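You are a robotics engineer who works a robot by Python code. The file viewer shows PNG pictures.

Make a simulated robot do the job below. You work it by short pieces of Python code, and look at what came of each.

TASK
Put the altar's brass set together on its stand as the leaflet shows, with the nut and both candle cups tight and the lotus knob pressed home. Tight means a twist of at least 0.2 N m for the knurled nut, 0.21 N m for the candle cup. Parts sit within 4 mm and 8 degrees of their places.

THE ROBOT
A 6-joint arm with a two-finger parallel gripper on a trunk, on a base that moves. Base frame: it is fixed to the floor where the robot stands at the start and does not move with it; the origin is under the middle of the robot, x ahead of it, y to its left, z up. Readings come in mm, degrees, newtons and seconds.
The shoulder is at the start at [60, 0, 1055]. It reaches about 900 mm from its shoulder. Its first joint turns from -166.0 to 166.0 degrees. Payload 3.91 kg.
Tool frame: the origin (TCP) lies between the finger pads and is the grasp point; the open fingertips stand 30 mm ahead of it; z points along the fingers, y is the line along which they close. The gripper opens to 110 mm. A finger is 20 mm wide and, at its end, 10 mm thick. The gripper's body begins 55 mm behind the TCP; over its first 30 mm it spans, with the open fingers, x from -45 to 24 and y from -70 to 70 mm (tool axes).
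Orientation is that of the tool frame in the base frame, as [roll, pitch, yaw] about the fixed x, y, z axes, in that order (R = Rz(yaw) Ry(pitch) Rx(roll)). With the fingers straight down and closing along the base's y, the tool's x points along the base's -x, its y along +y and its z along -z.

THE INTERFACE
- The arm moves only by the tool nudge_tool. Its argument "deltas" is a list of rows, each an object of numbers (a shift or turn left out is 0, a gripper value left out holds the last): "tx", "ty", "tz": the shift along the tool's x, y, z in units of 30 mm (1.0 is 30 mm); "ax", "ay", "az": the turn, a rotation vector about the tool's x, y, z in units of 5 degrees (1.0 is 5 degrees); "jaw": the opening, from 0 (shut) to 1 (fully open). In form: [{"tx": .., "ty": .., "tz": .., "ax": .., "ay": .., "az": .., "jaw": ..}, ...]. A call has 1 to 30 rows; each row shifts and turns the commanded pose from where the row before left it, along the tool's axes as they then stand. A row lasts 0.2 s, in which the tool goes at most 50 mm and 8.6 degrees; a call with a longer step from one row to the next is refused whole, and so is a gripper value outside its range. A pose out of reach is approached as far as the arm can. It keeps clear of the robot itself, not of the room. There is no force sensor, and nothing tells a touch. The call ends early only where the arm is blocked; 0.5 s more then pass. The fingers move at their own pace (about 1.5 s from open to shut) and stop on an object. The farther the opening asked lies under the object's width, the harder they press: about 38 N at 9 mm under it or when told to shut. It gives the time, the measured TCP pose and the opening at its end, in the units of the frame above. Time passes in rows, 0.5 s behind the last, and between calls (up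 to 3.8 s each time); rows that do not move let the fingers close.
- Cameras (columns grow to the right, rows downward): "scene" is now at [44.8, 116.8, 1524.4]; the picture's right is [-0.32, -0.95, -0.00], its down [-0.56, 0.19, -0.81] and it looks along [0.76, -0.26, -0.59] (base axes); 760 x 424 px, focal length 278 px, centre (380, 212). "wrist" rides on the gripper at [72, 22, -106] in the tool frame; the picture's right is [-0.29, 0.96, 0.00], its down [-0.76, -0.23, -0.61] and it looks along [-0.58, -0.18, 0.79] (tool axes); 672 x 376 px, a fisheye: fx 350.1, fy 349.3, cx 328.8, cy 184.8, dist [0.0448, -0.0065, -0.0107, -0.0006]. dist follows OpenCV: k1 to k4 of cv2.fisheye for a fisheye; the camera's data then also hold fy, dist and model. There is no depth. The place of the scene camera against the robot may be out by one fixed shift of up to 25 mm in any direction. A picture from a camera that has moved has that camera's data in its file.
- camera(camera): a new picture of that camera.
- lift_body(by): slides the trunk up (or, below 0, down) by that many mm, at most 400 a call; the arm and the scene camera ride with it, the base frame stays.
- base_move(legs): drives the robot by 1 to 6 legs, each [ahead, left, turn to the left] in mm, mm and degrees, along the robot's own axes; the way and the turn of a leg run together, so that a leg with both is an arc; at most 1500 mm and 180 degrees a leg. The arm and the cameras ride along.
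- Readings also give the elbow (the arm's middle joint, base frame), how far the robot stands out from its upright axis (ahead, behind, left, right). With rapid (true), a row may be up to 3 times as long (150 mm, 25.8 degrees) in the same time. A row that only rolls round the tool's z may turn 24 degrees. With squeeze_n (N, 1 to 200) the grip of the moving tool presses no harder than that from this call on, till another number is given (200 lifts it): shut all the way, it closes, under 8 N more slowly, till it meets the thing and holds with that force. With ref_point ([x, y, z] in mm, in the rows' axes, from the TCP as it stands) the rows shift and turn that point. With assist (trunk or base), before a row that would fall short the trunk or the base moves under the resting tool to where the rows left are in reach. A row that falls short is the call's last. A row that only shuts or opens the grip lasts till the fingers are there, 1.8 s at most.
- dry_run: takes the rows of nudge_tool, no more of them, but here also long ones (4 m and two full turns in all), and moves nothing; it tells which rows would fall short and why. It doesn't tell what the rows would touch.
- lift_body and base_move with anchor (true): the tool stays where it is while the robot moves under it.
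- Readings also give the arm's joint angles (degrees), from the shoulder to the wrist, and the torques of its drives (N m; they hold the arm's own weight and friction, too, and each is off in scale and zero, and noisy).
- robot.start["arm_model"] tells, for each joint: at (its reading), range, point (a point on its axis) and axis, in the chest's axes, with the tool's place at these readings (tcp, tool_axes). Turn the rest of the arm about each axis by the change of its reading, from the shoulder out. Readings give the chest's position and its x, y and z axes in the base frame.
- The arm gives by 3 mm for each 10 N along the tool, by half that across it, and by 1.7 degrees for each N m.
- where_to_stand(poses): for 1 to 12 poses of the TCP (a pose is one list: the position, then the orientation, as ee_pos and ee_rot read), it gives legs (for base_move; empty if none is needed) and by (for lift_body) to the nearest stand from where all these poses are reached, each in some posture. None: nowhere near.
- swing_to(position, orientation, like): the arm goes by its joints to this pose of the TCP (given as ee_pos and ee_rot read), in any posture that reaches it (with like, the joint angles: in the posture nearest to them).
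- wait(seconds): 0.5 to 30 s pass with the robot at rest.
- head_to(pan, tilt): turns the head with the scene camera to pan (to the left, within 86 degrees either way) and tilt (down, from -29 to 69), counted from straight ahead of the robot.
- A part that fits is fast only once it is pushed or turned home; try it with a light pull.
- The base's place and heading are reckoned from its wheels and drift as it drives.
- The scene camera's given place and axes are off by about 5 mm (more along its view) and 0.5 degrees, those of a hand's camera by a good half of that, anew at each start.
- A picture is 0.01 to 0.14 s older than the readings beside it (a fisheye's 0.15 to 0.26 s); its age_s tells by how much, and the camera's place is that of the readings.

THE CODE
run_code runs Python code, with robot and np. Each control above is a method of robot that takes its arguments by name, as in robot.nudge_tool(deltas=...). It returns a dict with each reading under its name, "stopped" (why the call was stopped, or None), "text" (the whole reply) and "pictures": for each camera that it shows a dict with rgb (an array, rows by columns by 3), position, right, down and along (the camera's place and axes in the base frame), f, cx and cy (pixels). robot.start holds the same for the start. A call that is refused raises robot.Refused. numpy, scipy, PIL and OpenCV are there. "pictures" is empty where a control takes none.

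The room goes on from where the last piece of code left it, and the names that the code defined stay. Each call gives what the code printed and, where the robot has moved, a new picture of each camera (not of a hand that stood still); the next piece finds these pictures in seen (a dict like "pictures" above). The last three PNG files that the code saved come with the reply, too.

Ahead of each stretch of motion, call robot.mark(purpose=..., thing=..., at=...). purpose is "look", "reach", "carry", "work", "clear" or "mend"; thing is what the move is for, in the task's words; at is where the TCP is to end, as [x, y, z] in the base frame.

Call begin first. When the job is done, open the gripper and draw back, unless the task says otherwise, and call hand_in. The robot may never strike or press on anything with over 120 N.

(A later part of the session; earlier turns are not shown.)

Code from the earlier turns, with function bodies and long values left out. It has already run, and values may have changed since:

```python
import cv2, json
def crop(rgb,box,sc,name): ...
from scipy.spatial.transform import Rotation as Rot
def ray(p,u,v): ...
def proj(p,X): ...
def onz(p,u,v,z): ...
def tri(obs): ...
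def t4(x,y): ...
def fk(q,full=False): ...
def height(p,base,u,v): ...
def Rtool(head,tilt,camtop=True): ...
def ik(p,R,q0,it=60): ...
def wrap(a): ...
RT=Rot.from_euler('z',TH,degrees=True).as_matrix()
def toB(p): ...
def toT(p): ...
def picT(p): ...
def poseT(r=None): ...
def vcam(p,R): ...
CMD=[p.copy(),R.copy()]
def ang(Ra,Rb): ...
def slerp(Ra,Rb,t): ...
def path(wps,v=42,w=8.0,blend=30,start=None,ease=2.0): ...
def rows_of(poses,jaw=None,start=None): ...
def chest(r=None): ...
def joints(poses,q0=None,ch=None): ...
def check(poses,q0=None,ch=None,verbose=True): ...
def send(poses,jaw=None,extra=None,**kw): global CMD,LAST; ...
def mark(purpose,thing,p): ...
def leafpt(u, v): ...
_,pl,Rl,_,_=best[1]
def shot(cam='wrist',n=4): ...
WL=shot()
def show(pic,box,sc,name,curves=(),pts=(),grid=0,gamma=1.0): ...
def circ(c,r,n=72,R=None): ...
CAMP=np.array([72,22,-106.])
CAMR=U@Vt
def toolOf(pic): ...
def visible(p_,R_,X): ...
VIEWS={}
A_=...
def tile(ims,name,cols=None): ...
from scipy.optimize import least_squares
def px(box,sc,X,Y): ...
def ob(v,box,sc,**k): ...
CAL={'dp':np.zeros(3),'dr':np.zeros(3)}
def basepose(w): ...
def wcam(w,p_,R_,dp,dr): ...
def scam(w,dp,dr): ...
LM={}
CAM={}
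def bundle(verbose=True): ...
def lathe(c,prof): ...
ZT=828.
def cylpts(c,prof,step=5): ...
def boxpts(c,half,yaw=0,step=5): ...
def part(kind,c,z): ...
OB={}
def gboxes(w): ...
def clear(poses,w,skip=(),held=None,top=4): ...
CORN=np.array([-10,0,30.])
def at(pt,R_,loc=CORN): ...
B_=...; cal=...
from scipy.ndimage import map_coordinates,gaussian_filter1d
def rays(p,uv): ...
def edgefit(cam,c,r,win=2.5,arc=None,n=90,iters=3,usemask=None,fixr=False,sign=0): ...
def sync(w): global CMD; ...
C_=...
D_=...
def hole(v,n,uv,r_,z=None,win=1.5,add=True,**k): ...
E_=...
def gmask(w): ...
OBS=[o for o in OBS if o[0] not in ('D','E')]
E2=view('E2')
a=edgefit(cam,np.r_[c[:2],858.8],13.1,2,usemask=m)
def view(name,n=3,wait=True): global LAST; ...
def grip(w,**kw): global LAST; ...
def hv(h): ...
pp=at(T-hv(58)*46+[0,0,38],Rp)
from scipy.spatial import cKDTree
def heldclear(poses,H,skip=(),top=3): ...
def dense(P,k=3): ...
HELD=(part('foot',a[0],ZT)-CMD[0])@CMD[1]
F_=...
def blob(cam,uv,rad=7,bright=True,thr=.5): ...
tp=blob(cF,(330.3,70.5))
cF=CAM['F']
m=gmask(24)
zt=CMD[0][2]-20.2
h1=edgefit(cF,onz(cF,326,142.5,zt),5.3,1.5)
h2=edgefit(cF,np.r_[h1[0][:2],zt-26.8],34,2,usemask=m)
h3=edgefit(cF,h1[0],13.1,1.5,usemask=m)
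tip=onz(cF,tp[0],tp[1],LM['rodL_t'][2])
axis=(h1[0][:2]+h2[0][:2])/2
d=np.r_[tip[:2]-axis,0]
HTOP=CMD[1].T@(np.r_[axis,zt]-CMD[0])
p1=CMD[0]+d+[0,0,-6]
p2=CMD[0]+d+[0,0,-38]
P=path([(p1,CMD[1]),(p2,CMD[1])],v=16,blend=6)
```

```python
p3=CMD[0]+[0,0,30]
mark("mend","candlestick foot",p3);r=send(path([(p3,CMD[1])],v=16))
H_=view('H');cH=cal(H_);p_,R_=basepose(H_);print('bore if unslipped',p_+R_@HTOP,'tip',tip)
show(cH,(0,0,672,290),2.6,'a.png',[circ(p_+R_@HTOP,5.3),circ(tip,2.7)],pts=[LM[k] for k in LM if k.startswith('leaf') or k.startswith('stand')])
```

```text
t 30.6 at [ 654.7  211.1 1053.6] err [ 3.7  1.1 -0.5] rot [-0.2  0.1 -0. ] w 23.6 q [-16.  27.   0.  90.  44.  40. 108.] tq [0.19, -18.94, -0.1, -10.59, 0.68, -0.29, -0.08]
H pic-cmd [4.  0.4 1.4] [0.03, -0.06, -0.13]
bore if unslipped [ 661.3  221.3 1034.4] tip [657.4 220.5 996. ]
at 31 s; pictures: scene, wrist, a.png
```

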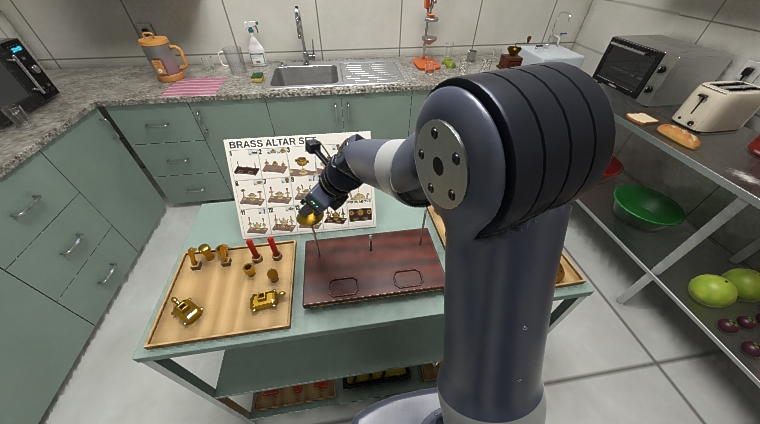

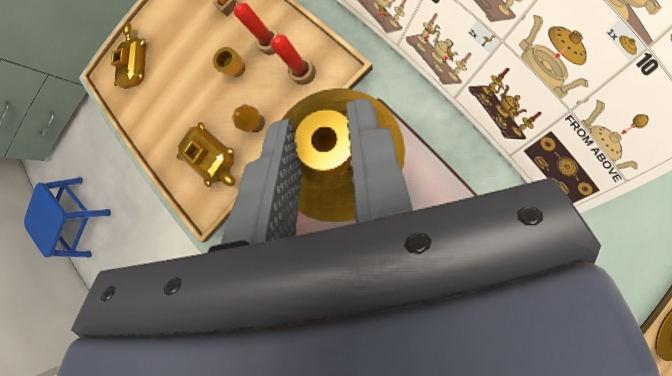

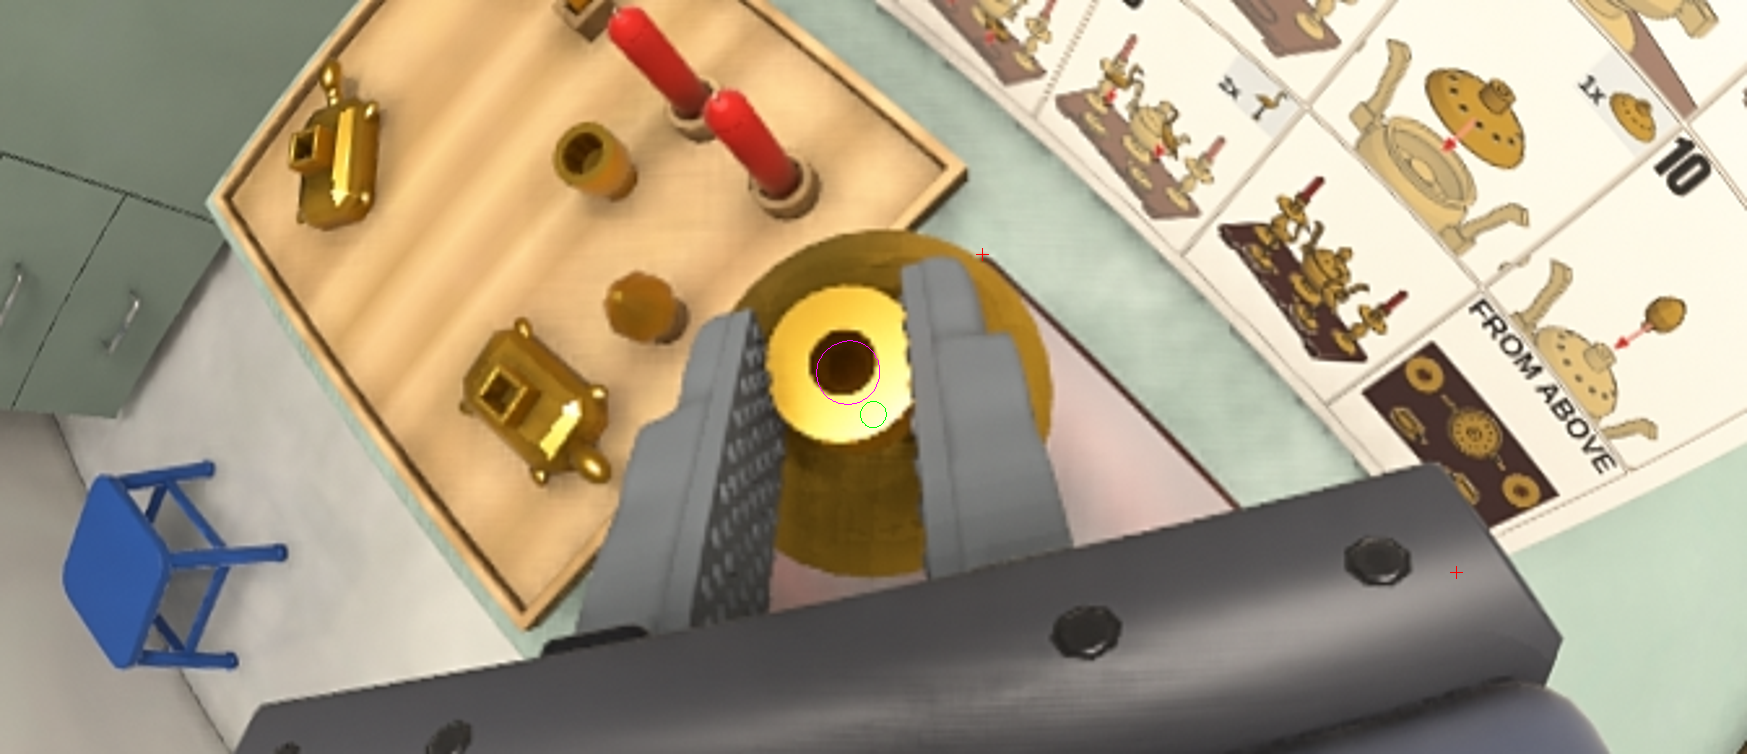

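```python
def H4(p_,R_): M=np.eye(4);M[:3,:3]=R_;M[:3,3]=p_;return M
def fromcam(v):
    c=CAM[v];M=np.stack([c['right'],c['down'],c['along']],1);R_=M@(CAMR@Rot.from_rotvec(np.radians(CAL['dr'])).as_matrix()).T
    U,_,Vt=np.linalg.svd(R_);R_=U@Vt;return c['position']-R_@(CAMP+CAL['dp']),R_
p0=(toT([266.4,-460.1,1076.3]),RT.T@Rot.from_euler('xyz',[180,0,160.2],degrees=True).as_matrix())
rl=(np.array([743.1,317.2,1070.7]),Rot.from_rotvec(np.radians([.1,.3,.1])).as_matrix()@Rl)
f0=((rl[0]+toolOf(WL)[0])/2,slerp(rl[1],toolOf(WL)[1],.5))
moves=[('WL',p0,(pl,Rl),f0),('A',f0,A_['cmd'],basepose(A_)),('B',A_['cmd'],B_['cmd'],basepose(B_)),('C',basepose(B_),C_['cmd'],basepose(C_)),('D',C_['cmd'],D_['cmd'],basepose(D_)),('E',basepose(D_),E_['cmd'],basepose(E2)),('F',E_['cmd'],F_['cmd'],basepose(F_)),('H',fromcam('F'),H_['cmd'],basepose(H_))]
def chain(x):
    T_=H4(p0[0]+x[:3],Rot.from_rotvec(np.radians(x[3:])).as_matrix()@p0[1]);out=[]
    for n,a,b,m_ in moves:
        T_=T_@np.linalg.inv(H4(*a))@H4(*b);out.append((n,T_.copy(),m_))
    return out
def rs(x): return np.concatenate([np.r_[m_[0]-T_[:3,3],5*np.degrees(Rot.from_matrix(m_[1]@T_[:3,:3].T).as_rotvec())] for n,T_,m_ in chain(x)]+[x[:3],5*x[3:]])
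so=least_squares(rs,np.zeros(6));print(so.x.round(2).tolist())
cp,cR=chest()
for (n,T_,m_),q0 in zip(chain(so.x),[[-31,47,0,48,-2,63,12]]+[VIEWS[k]['q'] for k in 'ABCDEFH']):
    qa=ik(cR.T@(T_[:3,3]-cp),cR.T@T_[:3,:3],q0)[0];qb=ik(cR.T@(m_[0]-cp),cR.T@m_[1],q0)[0]
    print(n,m_[0]-T_[:3,3],np.degrees(Rot.from_matrix(m_[1]@T_[:3,:3].T).as_rotvec()).round(2).tolist(),'dq',(qb-qa).round(2).tolist(),'q',np.round(q0,1).tolist(),'read-ik',(np.array(q0)-qb).round(1).tolist())
```

```text
[0.52, -1.27, -0.17, 0.03, 0.05, 0.19]
WL [ 3.2  0.9 -0.5] [0.06, 0.23, -0.08] dq [0.13, 0.7, 0.0, -1.18, 0.22, 0.64, -0.11] q [-31, 47, 0, 48, -2, 63, 12] read-ik [0.2, -0.5, 0.0, 0.3, 0.1, -0.0, -0.4]
A [-0.4 -0.3  1.2] [-0.02, 0.08, 0.04] dq [0.03, -0.08, 0.0, -0.1, 0.01, 0.26, -0.07] q [-22.8, 28.1, 0.0, 73.3, -0.1, 78.4, 19.1] read-ik [0.1, 0.0, 0.0, 0.1, 0.0, -0.2, -0.1]
B [ 1.4  0.1 -1.5] [-0.01, -0.02, -0.01] dq [-0.1, 0.24, 0.0, -0.18, 0.04, -0.12, 0.04] q [46.5, 57.8, 0.0, 53.1, 39.5, 81.3, 67.1] read-ik [-0.1, -0.4, 0.0, 0.3, -0.1, -0.2, -0.1]
C [ 1.3  1.1 -0. ] [-0.05, -0.2, 0.12] dq [-0.14, 0.0, 0.0, 0.03, 0.15, -0.13, -0.17] q [46.2, 65.8, 0.0, 54.3, 40.9, 74.2, 61.4] read-ik [0.0, -0.2, 0.0, 0.4, -0.0, -0.3, -0.1]
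D [ 0.  -0.2  0.9] [-0.05, 0.02, -0.15] dq [0.01, -0.12, 0.0, 0.07, 0.0, -0.06, 0.14] q [49.6, 69.0, 0.0, 41.3, 36.6, 87.8, 60.5] read-ik [-0.1, -0.2, 0.0, 0.4, 0.0, -0.2, -0.1]
E [0.5 0.2 0.4] [-0.08, 0.12, -0.32] dq [-0.05, -0.16, 0.0, 0.2, -0.01, -0.26, 0.3] q [50.4, 72.8, 0.0, 39.4, 36.4, 86.6, 58.8] read-ik [0.0, -0.5, 0.0, 0.8, 0.0, -0.3, -0.2]
F [-4.7 -2.  -0.5] [0.07, 0.02, 0.06] dq [0.21, -0.61, 0.0, 0.97, 0.43, -0.05, -0.66] q [-10.9, 20.8, 0.0, 97.6, 45.8, 41.9, 102.5] read-ik [-0.0, -0.1, 0.0, 0.1, 0.1, -0.1, 0.0]
H [-0.8 -1.  -0.2] [0.05, -0.0, -0.01] dq [0.12, -0.13, 0.0, 0.24, 0.19, -0.02, -0.27] q [-15.4, 27.2, 0.0, 90.0, 43.6, 40.0, 108.2] read-ik [0.1, -0.1, 0.0, 0.1, 0.1, 0.1, -0.0]
at 31 s; pictures: none, as the robot has not moved
```

```python
def rs2(x): return np.concatenate([np.r_[m_[0]-T_[:3,3],5*np.degrees(Rot.from_matrix(m_[1]@T_[:3,:3].T).as_rotvec())]*(0.1 if n in('WL','F') else 1) for n,T_,m_ in chain(x)]+[.5*x[:3],2.5*x[3:]])
so=least_squares(rs2,np.zeros(6))
for n,T_,m_ in chain(so.x): print(n,m_[0]-T_[:3,3],np.degrees(Rot.from_matrix(m_[1]@T_[:3,:3].T).as_rotvec()).round(2).tolist())
U,_,Vt=np.linalg.svd(T_[:3,:3]);CMD=[T_[:3,3].copy(),U@Vt];print(CMD[0],basepose(H_)[0])
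def edgepts(cam,X,Xn,win=4,m=None,sign=0):
    """image edges near the projections of X, searched toward those of Xn"""
    img=cam['rgb'].astype(float);uv=proj(cam,X);nn=proj(cam,Xn)-uv;nn/=np.linalg.norm(nn,axis=1)[:,None];ds=np.linspace(-win,win,int(win*8)+1);out=[]
    for i in range(len(X)):
        L=uv[i]+np.outer(ds,nn[i])
        if L.min()<1 or L[:,0].max()>img.shape[1]-2 or L[:,1].max()>img.shape[0]-2: continue
        if m is not None and m[L[:,1].round().astype(int),L[:,0].round().astype(int)].any(): continue
        pr=np.stack([map_coordinates(img[...,k],[L[:,1],L[:,0]],order=1) for k in range(3)],1)
        G=np.gradient(gaussian_filter1d(pr,2,axis=0,mode='nearest'),axis=0);g=np.linalg.norm(G,axis=1)
        if sign: g=g*(np.sign(G.sum(1))==sign)
        k=int(np.argmax(g))
        if k in (0,len(ds)-1) or g[k]<1.0: continue
        lo=hi=k
        while lo>0 and g[lo-1]>.6*g[k]: lo-=1
        while hi<len(ds)-1 and g[hi+1]>.6*g[k]: hi+=1
        ww=g[lo:hi+1]-.6*g[k];out.append((i,uv[i]+nn[i]*(ds[lo:hi+1]*ww).sum()/ww.sum(),nn[i]))
    return out
def ring(r_,z,n=72,arc=None):
    t=np.linspace(0,2*np.pi,n,endpoint=False) if arc is None else np.radians(np.linspace(*arc,n));u=np.stack([np.cos(t),np.sin(t),0*t],1)
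    return u*r_+[0,0,z],u*(r_+.3)+[0,0,z],np.cross([0,0,1.],u)
def fitpose(cam,o,R_,feats,m=None,sig=(5,5,3,8,8,.01),wins=(5,3,2,1.5)):
    """feats: (points, outward points, tangents) in the part's axes; -> origin, axes"""
    X=np.vstack([f_[0] for f_ in feats]);Xn=np.vstack([f_[1] for f_ in feats]);Tg=np.vstack([f_[2] for f_ in feats]);x=np.zeros(6);o=np.array(o,float)
    def P_(x): return o+x[:3],Rot.from_rotvec(np.radians(x[3:])).as_matrix()@R_
    for w in wins:
        a,b=P_(x);E=edgepts(cam,X@b.T+a,Xn@b.T+a,w,m);idx=[e[0] for e in E];uv=np.array([e[1] for e in E])
        tg=proj(cam,(X[idx]+.3*Tg[idx])@b.T+a)-proj(cam,X[idx]@b.T+a);nn=np.stack([tg[:,1],-tg[:,0]],1);nn/=np.linalg.norm(nn,axis=1)[:,None]
        def rs(x):
            a,b=P_(x);return np.r_[((proj(cam,X[idx]@b.T+a)-uv)*nn).sum(1)/.6,x/np.array(sig)]
        so=least_squares(rs,x,loss='soft_l1');x=so.x
    print('fit',x.round(2).tolist(),'n',len(idx),'med px',round(float(np.median(np.abs(so.fun[:-6]))*.6),2))
    return P_(x)
FOOT=[ring(5.33,0,40),ring(13.1,0,60),ring(33.9,-26.8,100)]
def curves(o,R_,feats): return [np.vstack([f_[0],f_[0][:1]])@R_.T+o for f_ in feats]
print('F:');o,Ro=fitpose(CAM['F'],h1[0],np.eye(3),FOOT,m);print(o,Ro[:,2].round(3).tolist())
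p_,R_=basepose(H_)
o,Ro=fitpose(cH,onz(cH,324,138.5,p_[2]-18),Rot.from_rotvec(np.radians(6)*R_[:,1]*-1).as_matrix(),FOOT,m);print(o,Ro[:,2].round(3).tolist(),R_.T@(o-p_),HTOP)
show(cH,(260,50,420,230),5,'a.png',curves(o,Ro,FOOT))
```

```text
WL [ 3.1  0.9 -0.8] [0.05, 0.25, -0.1]
A [-0.5 -0.3  1. ] [-0.04, 0.1, 0.02]
B [ 1.   0.1 -1.6] [-0.02, 0.0, -0.03]
C [ 0.9  1.  -0.1] [-0.07, -0.18, 0.1]
D [-0.3 -0.3  0.8] [-0.06, 0.04, -0.17]
E [0.1 0.2 0.3] [-0.09, 0.14, -0.33]
F [-4.9 -2.  -0.8] [0.05, 0.04, 0.04]
H [-1.  -1.  -0.4] [0.03, 0.01, -0.03]
[ 655.8  211.8 1055. ] [ 654.9  210.8 1054.6]
F:
fit [0.01, -0.06, 0.05, 1.14, 0.89, 0.0] n 107 med px 0.21
[ 627.2  180.6 1042. ] [0.016, -0.02, 1.0]
fit [-0.16, -0.61, 2.28, 0.96, 0.53, -0.0] n 106 med px 0.19
[ 662.   222.  1038.9] [0.064, 0.072, 0.995] [ 0.   0.2 20.6] [-3.6 -0.1 23.4]
at 31 s; pictures: a.png
```

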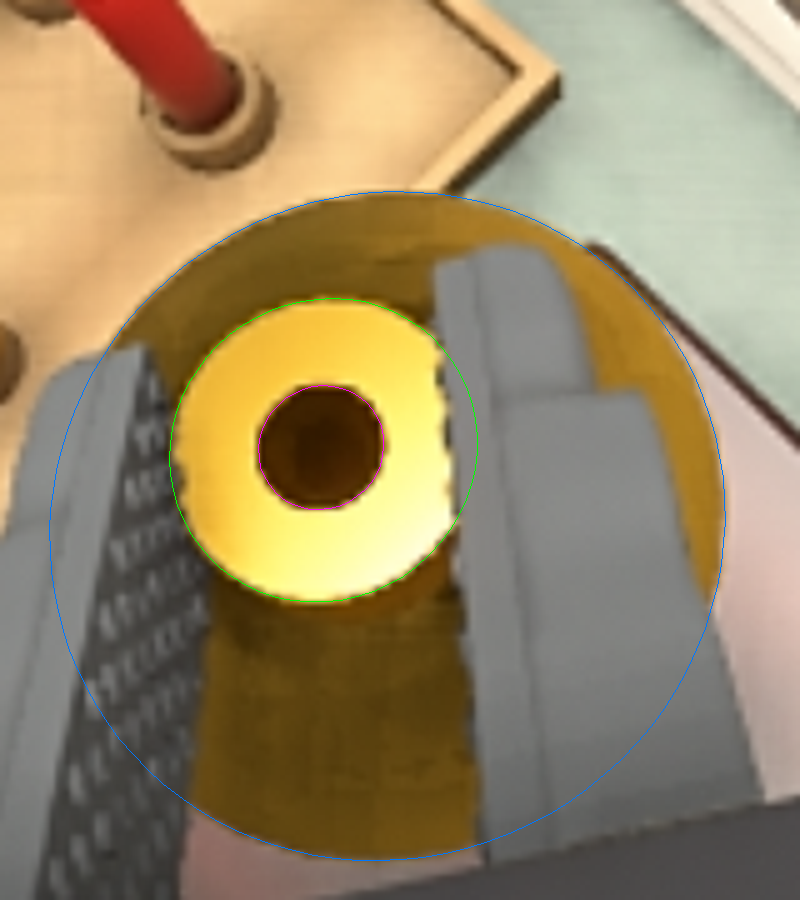

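```python
def align(a,b):
    v=np.cross(a,b);return Rot.from_rotvec(v/max(np.linalg.norm(v),1e-9)*np.arctan2(np.linalg.norm(v),np.dot(a,b))).as_matrix()
axw=Ro[:,2]-np.array([.008,-.01,0]);axw-=R_[:,1]*np.dot(axw,R_[:,1]);axw/=np.linalg.norm(axw)
AXT=R_.T@axw;HTOP=R_.T@(o-p_);HBOT=R_.T@(o-30*axw-p_)
Rn=align(CMD[1]@AXT,[0,0,1.])@CMD[1]
BIAS=p_-CMD[0]
tgt=at(tip+[0,0,5],Rn,HBOT)-BIAS*.7
P=path([(tgt,Rn)],v=8,w=3)
if check(P):
    mark("mend","candlestick foot",tgt);r=send(P)
    I_=view('I');cI=cal(I_);p_,R_=basepose(I_)
    o,Ro=fitpose(cI,p_+R_@HTOP,np.eye(3),FOOT,m);print(o,Ro[:,2].round(3).tolist(),'bottom',p_+R_@HBOT,o-30*Ro[:,2],'tip',tip)
    show(cI,(260,50,420,230),5,'a.png',curves(o,Ro,FOOT)+[circ(tip,2.7)])
```

```text
rows 4 ik True margin [149.  91.  99.  57. 106.  76.  65.] maxstep [1. 0. 0. 2. 6. 1. 6.] end [-14.  27.   0.  95.  58.  37.  94.]
t 32.2 at [ 649.3  206.9 1044.3] err [-0.8 -1.9 -1.3] rot [-0.2 -0.2 -0.2] w 23.6 q [-14.  27.   0.  95.  58.  37.  93.] tq [-0.48, -18.08, 0.07, -9.92, 0.64, -0.24, -0.03]
I pic-cmd [-1.5 -2.5 -0.7] [-0.3, -0.05, -0.06]
fit [-0.01, -0.05, 0.21, 0.4, 0.72, 0.0] n 105 med px 0.16
[ 657.   219.  1030.4] [0.013, -0.007, 1.0] bottom [ 657.   218.9 1000.2] [ 656.6  219.2 1000.5] tip [657.4 220.5 996. ]
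at 33 s; pictures: scene, wrist, a.png
```

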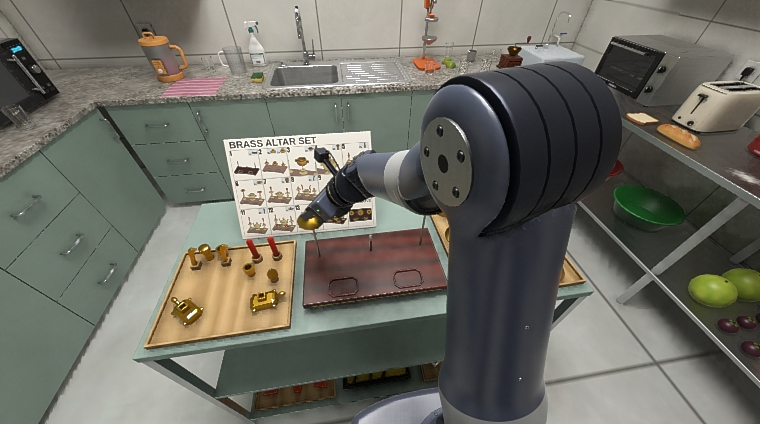

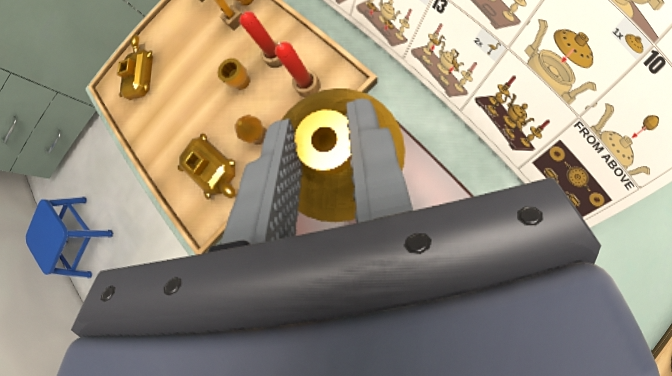

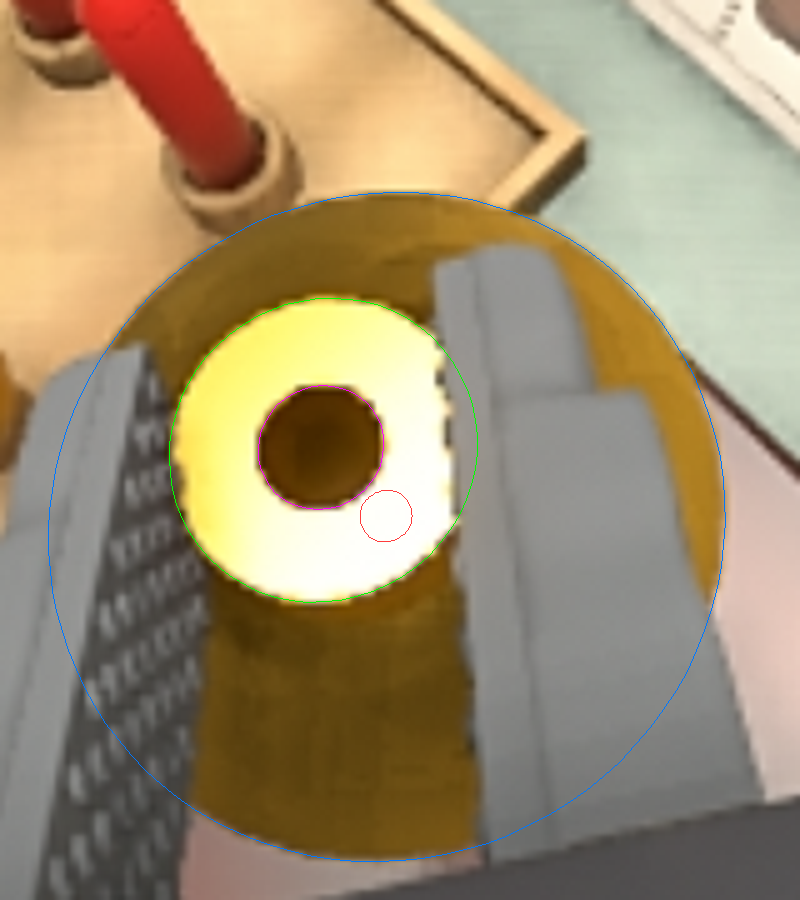

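```python
t1=CMD[0]+[.4,1.0,-1.5];t2=CMD[0]+[.4,1.0,-11]
mark("carry","candlestick foot",t2);r=send(path([(t1,CMD[1]),(t2,CMD[1])],v=6,blend=1))
p_,R_=poseT();print('bottom',p_+R_@HBOT)
```

```text
t 33.7 at [ 649.6  207.9 1034.5] err [-0.9 -1.9 -0.1] rot [-0.4 -0.  -0.1] w 23.6 q [-14.  28.   0.  96.  59.  36.  91.] tq [-0.02, -18.33, -0.17, -10.23, 0.8, -0.07, -0.05]
bottom [657.5 220.1 990.1]
at 34 s; pictures: scene, wrist
```

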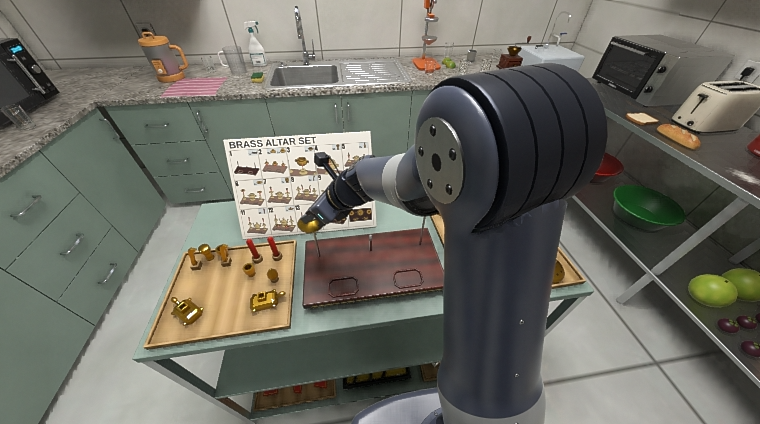

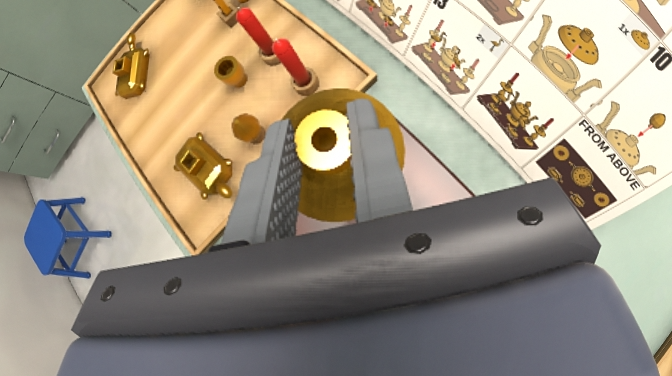

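```python
ZS=LM['rodL_b'][2];print(ZS)
t=CMD[0]+[0,0,-(990.1-ZS-.5)]
P=path([(t,CMD[1])],v=20,ease=3)
if check(P) and clear(P,24,skip=('rodL',))>10:
    mark("carry","candlestick foot",t);r=send(P)
    J_=view('J');cJ=cal(J_);p_,R_=basepose(J_);print('bottom',p_+R_@HBOT)
    show(cJ,(200,0,480,230),4,'a.png',curves(p_+R_@HTOP,np.eye(3),FOOT)+[circ(tip,2.7),circ(LM['rodL_b']+[0,0,30],2.7)])
```

```text
853.6770350760424
rows 10 ik True margin [150.  73.  99.  53.  73.  79.  81.] maxstep [0. 3. 0. 1. 5. 1. 5.] end [-14.  45.   0.  99.  91.  30.  55.]
clear [('stand', (15.8, 'tip', 9)), ('rodC', (18.3, 'body', 9)), ('tray', (42.6, 'tip', 9)), ('rodR', (91.6, 'wrist', 9))]
t 36.0 at [650.9 208.2 898.1] err [ 0.4 -1.5 -0.6] rot [-0.1 -0.4 -0.1] w 23.6 q [-14.  45.   0.  99.  92.  30.  53.] tq [-0.49, -20.0, -0.02, -4.83, 0.23, 0.15, 0.12]
J pic-cmd [-0.6 -2.5  2.5] [-0.09, -0.37, -0.04]
bottom [658.6 220.1 855.4]
at 36 s; pictures: scene, wrist, a.png
```

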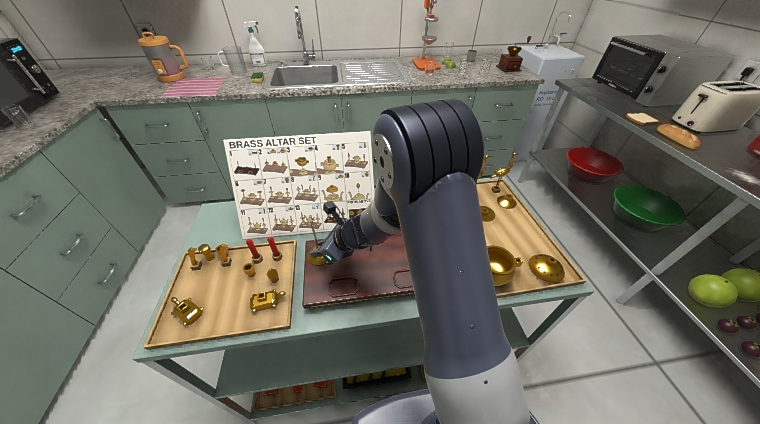

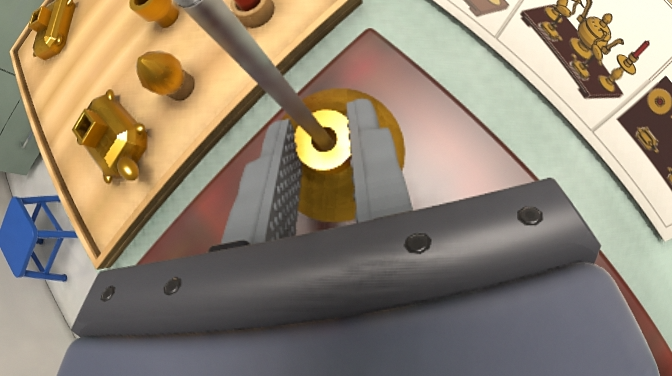

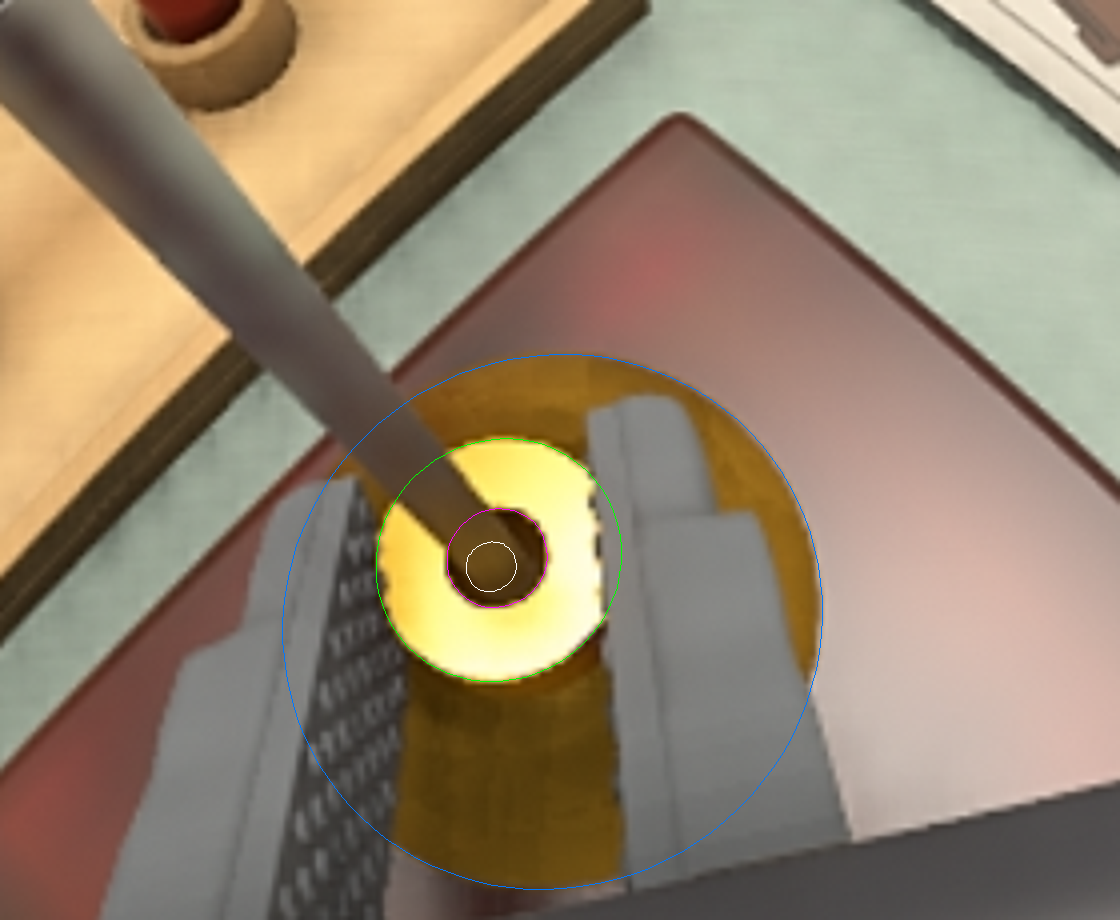

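```python
OB['footL']=part('foot',LM['rodL_b'],ZS)
f1=LM['foot1']
for h in (-15,-5,5,15):
    R_=Rtool(h,40);ps=[(at(f1+[0,0,z],R_),R_) for z in (40,-10)];print(h);clear(ps,50,skip=('foot1',));check(ps,q0=[40,70,0,45,45,40,100])
Rg=Rtool(0,40);pB=at(f1+[0,0,40],Rg)
up=CMD[0]+[0,0,25]
P=path([(up,CMD[1]),(CMD[0]-hv(58)*45+[0,0,165],CMD[1]),(at([690,-150,1045],Rg),Rtool(30,42)),(pB+[-20,10,50],Rg),(pB,Rg)],blend=[10,70,100,30],ease=3)
check(P);clear(dense(P),48)
```

```text
-15
clear [('tray', (19.8, 'tip', 1)), ('crane2', (28.4, 'tip', 0)), ('crane1', (39.0, 'tip', 0)), ('dish2', (44.2, 'body', 1))]
rows 2 ik True margin [127.  46.  99.  38. 136.  79.  30.] maxstep [ 3.  4.  0.  5. 20.  4. 42.] end [ 37.  72.   0.  40.  28.  32. 139.]
-5
clear [('tray', (19.8, 'tip', 1)), ('crane2', (33.9, 'tip', 0)), ('crane1', (40.5, 'tip', 0)), ('dish2', (45.7, 'fing', 1))]
rows 2 ik True margin [125.  43.  99.  34. 130.  71.  44.] maxstep [ 1.  4.  0.  9. 13.  4. 28.] end [ 39.  75.   0.  36.  34.  40. 125.]
5
clear [('tray', (19.8, 'tip', 1)), ('crane2', (34.0, 'tip', 0)), ('crane1', (44.1, 'tip', 0)), ('dish2', (45.4, 'fing', 1))]
rows 2 ik True margin [123.  40.  99.  26. 127.  62.  53.] maxstep [ 1.  4.  0. 17. 10. 13. 19.] end [ 41.  78.   0.  28.  37.  50. 115.]
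15
clear [('tray', (19.8, 'tip', 1)), ('crane2', (28.4, 'tip', 0)), ('dish2', (46.7, 'fing', 1)), ('crane1', (49.1, 'tip', 0))]
rows 2 ik True margin [122.  34.  99.  14. 126.  50.  60.] maxstep [ 2. 10.  0. 29.  8. 25. 12.] end [ 42.  84.   0.  17.  38.  61. 109.]
rows 23 ik True margin [124.  46.  99.  30.  75.  65.  49.] maxstep [5. 6. 0. 9. 9. 4. 9.] end [ 40.  72.   0.  32.  34.  49. 123.]
clear [('footL', (8.2, 'tip', 0)), ('stand', (18.1, 'tip', 0)), ('rodL', (18.7, 'tip', 0)), ('rodC', (19.2, 'body', 0))]
at 36 s; pictures: none, as the robot has not moved
```

```python
def release(w,thing):
    mark("clear",thing,CMD[0]);return grip(w)
Rg=Rtool(-3,40);pB=at(f1+[0,0,40],Rg)
P=path([(up,CMD[1]),(CMD[0]-hv(58)*45+[0,0,165],CMD[1]),(at([690,-150,1045],Rg),Rtool(30,42)),(pB+[-20,10,50],Rg),(pB,Rg)],blend=[10,70,100,30],ease=3)
release(54,"candlestick foot")
mark("reach","second candlestick foot",pB);r=send(P)
K_=view('K');cK=cal(K_);m54=gmask(54)
o,Ro=fitpose(cK,f1,np.eye(3),FOOT,m54,sig=(5,5,1.5,.01,.01,.01),wins=(8,4,2,1.5));print(o,f1)
show(cK,(0,0,672,290),2.6,'a.png',curves(o,Ro,FOOT),pts=[LM[k] for k in LM])
```

```text
grip 53.8 None [-1.  -1.  -0.8] [0.06, -20.92, -0.18, -5.89, 0.25, 0.2, 0.01]
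t 42.9 at [ 805.3 -435.8  927.7] err [ 0.1 -0.7  0.5] rot [0. 0. 0.] w 53.8 q [ 39.  71.   0.  34.  33.  46. 126.] tq [-0.56, -30.67, 0.01, -10.49, 0.36, -0.34, 0.02]
K pic-cmd [-0.3 -3.7  1.2] [0.0, -0.05, 0.04]
fit [-1.32, 0.04, 2.0, 0.0, -0.0, -0.0] n 174 med px 0.17
[ 815.5 -435.7  859.8] [ 816.8 -435.7  857.8]
at 43 s; pictures: scene, wrist, a.png
```

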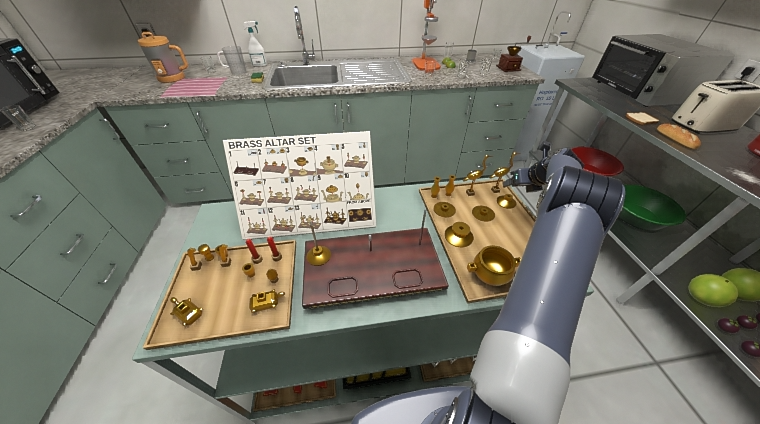

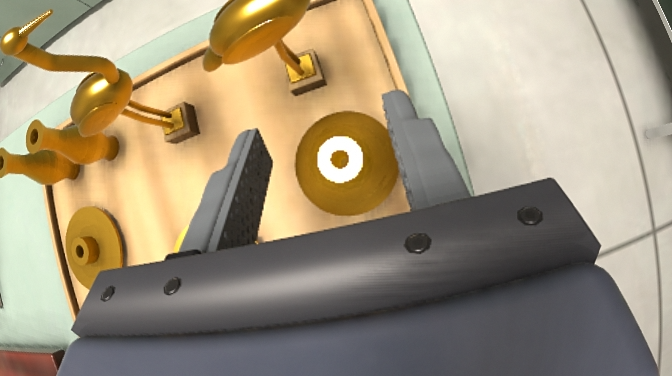

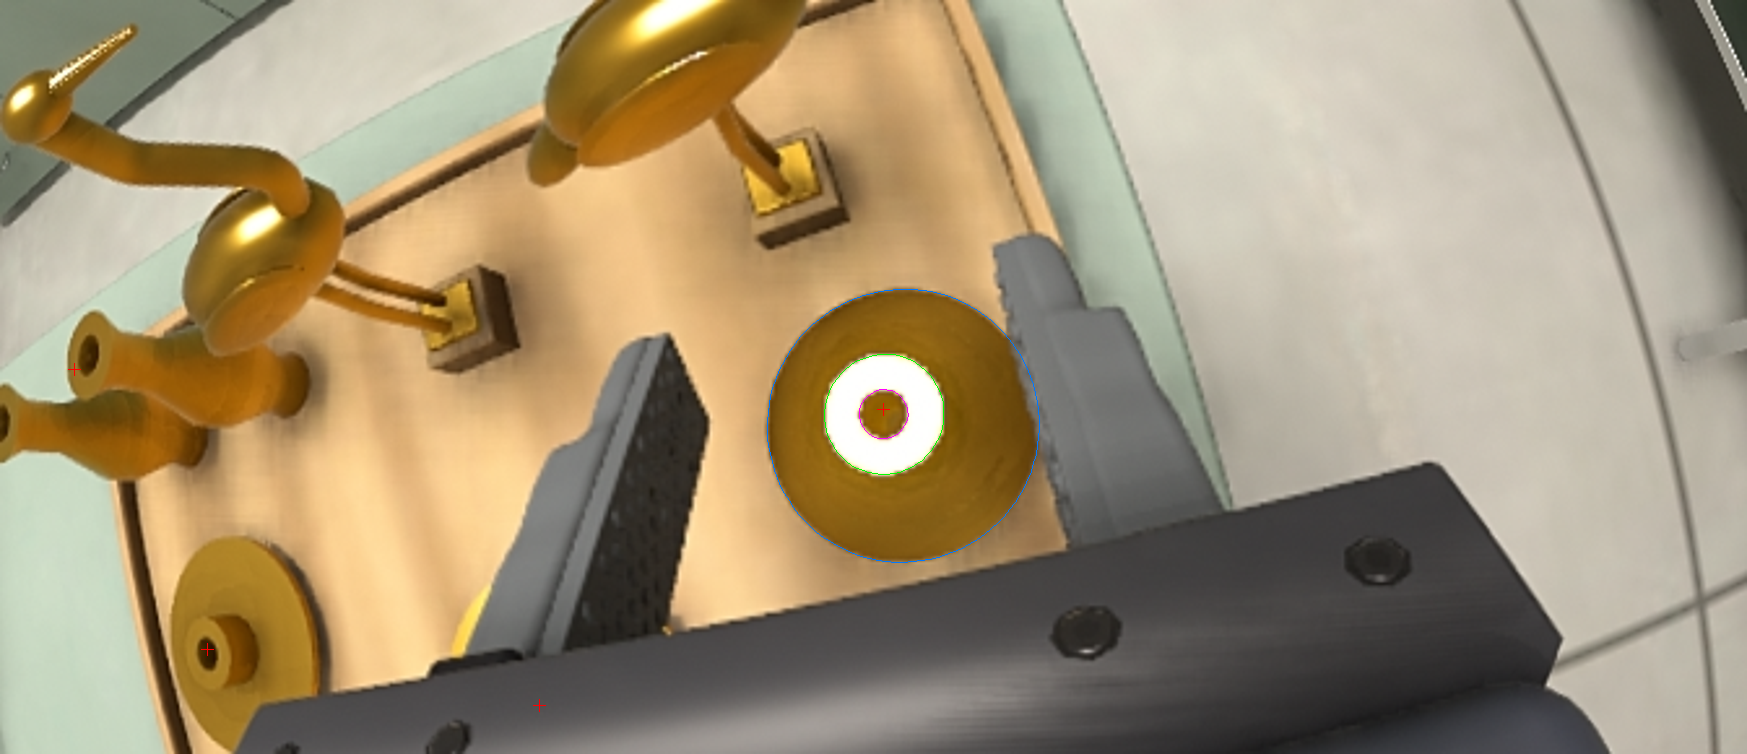

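```python
OBS.append(('K','foot1')+tuple(proj(cK,o)[0]));hole('K','dish1',(79.5,250.5),5.3);hole('K','stem2',(33.5,135.5),5,z=908)
bundle(False);print({k:LM[k] for k in ('foot1','dish1','stem2')},fromcam('K')[0]-CMD[0])
def descend_grip(thing,top,feats,Rg,depth,w,name,loc=CORN,v=16,tol=2.5,close=0,sq=None):
    g=at(top-[0,0,depth],Rg,loc)
    P=path([(g+[0,0,18],Rg),(g,Rg)],v=v,blend=8)
    assert check(P)
    mark("reach",thing,g);send(P)
    V=view(name);cam=cal(V);p_,R_=basepose(V)
    o,Ro=fitpose(cam,top,np.eye(3),feats,gmask(w),sig=(5,5,1.5,.01,.01,.01),wins=(6,3,2,1.5))
    e=o-(p_+R_@np.array(loc,float));print('part minus grip point',e)
    show(cam,(200,40,480,250),4,'g.png',curves(o,Ro,feats))
    if np.hypot(e[0],e[1])<tol:
        grip(close,**({'squeeze_n':sq} if sq else {}));return R_.T@(o-p_)
    print('NOT CLOSED')
HTOP=descend_grip("second candlestick foot",LM['foot1']*[1,1,0]+[0,0,858.5],FOOT,Rg,10.5,54,'L');print(HTOP)
```

```text
K dish1 [ 808.9 -201.7  848. ] 5.44 0.09 90
K stem2 [ 889.1 -244.   908. ] 5.49 0.11 90
{'foot1': array([ 816.2, -435.5,  858.1]), 'dish1': array([ 809.4, -202. ,  848.2]), 'stem2': array([ 888.9, -245.4,  908.8])} [ 0.1 -2.2  0.7]
rows 6 ik True margin [125.  43.  99.  33. 129.  70.  46.] maxstep [0. 1. 0. 0. 1. 1. 1.] end [ 39.  75.   0.  35.  35.  42. 122.]
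t 44.9 at [ 805.2 -437.3  878.7] err [ 0.7 -2.4  1.3] rot [ 0.1 -0.   0.1] w 53.8 q [ 40.  75.   0.  35.  35.  42. 122.] tq [-0.39, -32.23, -0.03, -9.46, 0.46, -0.47, -0.06]
L pic-cmd [-1.1 -2.6  2.3] [0.08, -0.0, -0.02]
fit [-0.1, -0.44, 1.44, 0.0, -0.0, 0.0] n 160 med px 0.2
part minus grip point [ 0.1  2.  10. ]
grip 23.9 None [-0.9 -3.2  0.1] [0.68, -30.37, -0.23, -9.53, 0.27, -0.37, -0.01]
[-3.6 -2.  22.3]
at 46 s; pictures: scene, wrist, g.png
```

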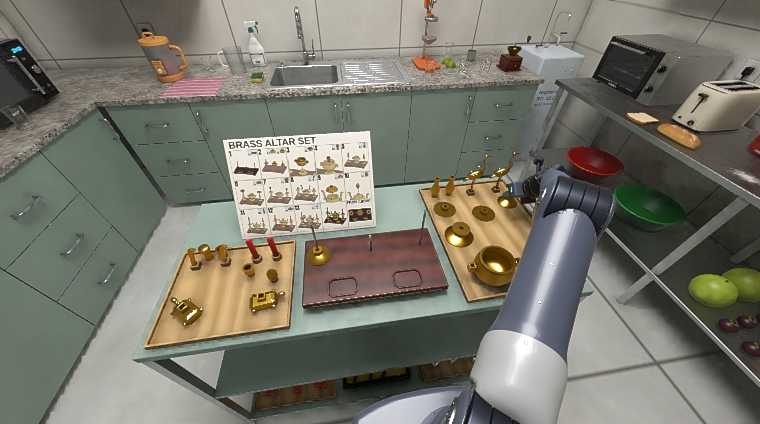

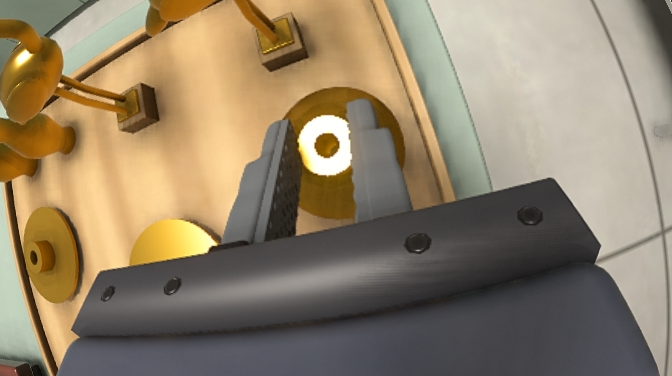

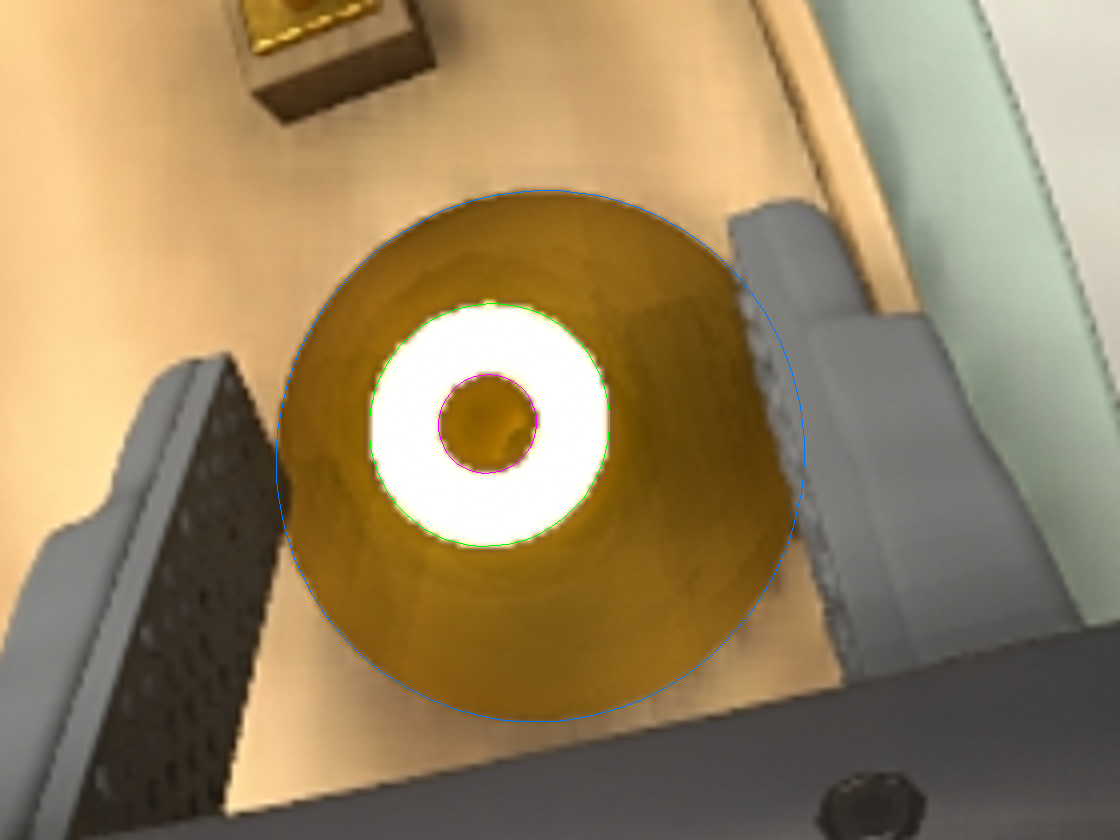

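```python
def trim(V,k=.6):
    global CMD
    p_,R_=basepose(V);CMD=[CMD[0]+k*(p_-CMD[0]),slerp(CMD[1],R_,k*.5)]
trim(VIEWS['L'],.8)
del OB['foot1'];HTOP[1]=0
HELD=(part('foot',CMD[0]+CMD[1]@HTOP,ZT)-CMD[0])@CMD[1]
T=LM['rodR_t'];h=32;Rp=Rtool(h,40)
ps=[(at([T[0],T[1],z],Rp),Rp) for z in np.linspace(1040,ZS+20,8)];clear(ps,26);check(ps,q0=[15,20,0,100,60,40,90])
pp=at(T-hv(h)*44+[0,0,44],Rp,HTOP)
P=path([(CMD[0]+[-25,0,70],CMD[1]),(pp+[20,-70,12],slerp(CMD[1],Rp,.85)),(pp,Rp)],blend=[40,50],ease=3)
if check(P) and heldclear(dense(P),HELD)>12 and clear(P,26)>15:
    mark("carry","second candlestick foot",pp);r=send(P)
    M_=view('M');cM=cal(M_);p_,R_=basepose(M_)
    o,Ro=fitpose(cM,p_+R_@HTOP,np.eye(3),FOOT,m);print(o,Ro[:,2].round(3).tolist(),R_.T@(o-p_))
    tp=blob(cM,proj(cM,T)[0]);print(tp,onz(cM,tp[0],tp[1],T[2]),T)
    show(cM,(0,0,672,290),2.6,'a.png',curves(o,Ro,FOOT),pts=[LM[k] for k in LM])
```

```text
clear [('rodR', (7.6, 'fing', 7)), ('stand', (19.0, 'tip', 7)), ('tray', (45.7, 'tip', 7)), ('bowl', (63.2, 'body', 7))]
rows 8 ik True margin [144.  78.  99.  48.  88.  69.  73.] maxstep [ 5.  3.  0.  3. 15.  6.  9.] end [ 20.  40.   0. 104.  76.  32.  61.]
rows 15 ik True margin [123.  44.  99.  33. 116.  65.  50.] maxstep [3. 6. 0. 8. 3. 1. 5.] end [ 26.  18.   0. 102.  48.  48.  92.]
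held [('rodR', (12.2, 44)), ('crane2', (23.9, 0)), ('dish2', (46.6, 4))]
clear [('tray', (27.7, 'tip', 0)), ('crane2', (42.8, 'tip', 0)), ('rodR', (51.1, 'tip', 14)), ('crane1', (58.1, 'tip', 1))]
t 49.9 at [ 606.4  -99.5 1059.6] err [-2.7  2.3  0.3] rot [ 0.1  0.  -0. ] w 23.8 q [ 26.  18.   0. 102.  48.  48.  92.] tq [0.34, -13.86, -0.05, -9.91, 0.68, -0.11, -0.02]
M pic-cmd [-2.5  0.4  1.7] [-0.03, 0.04, -0.13]
fit [-0.11, -0.23, -0.21, 0.13, -0.07, -0.0] n 110 med px 0.17
[ 616.8  -94.4 1040.4] [-0.001, -0.002, 1.0] [-3.9  0.1 22.4]
(np.float64(325.44444444444446), np.float64(78.83333333333333), np.float64(3.385137501286538)) [655.9 -71.1 995.9] [656.2 -72.4 995.9]
at 50 s; pictures: scene, wrist, a.png
```

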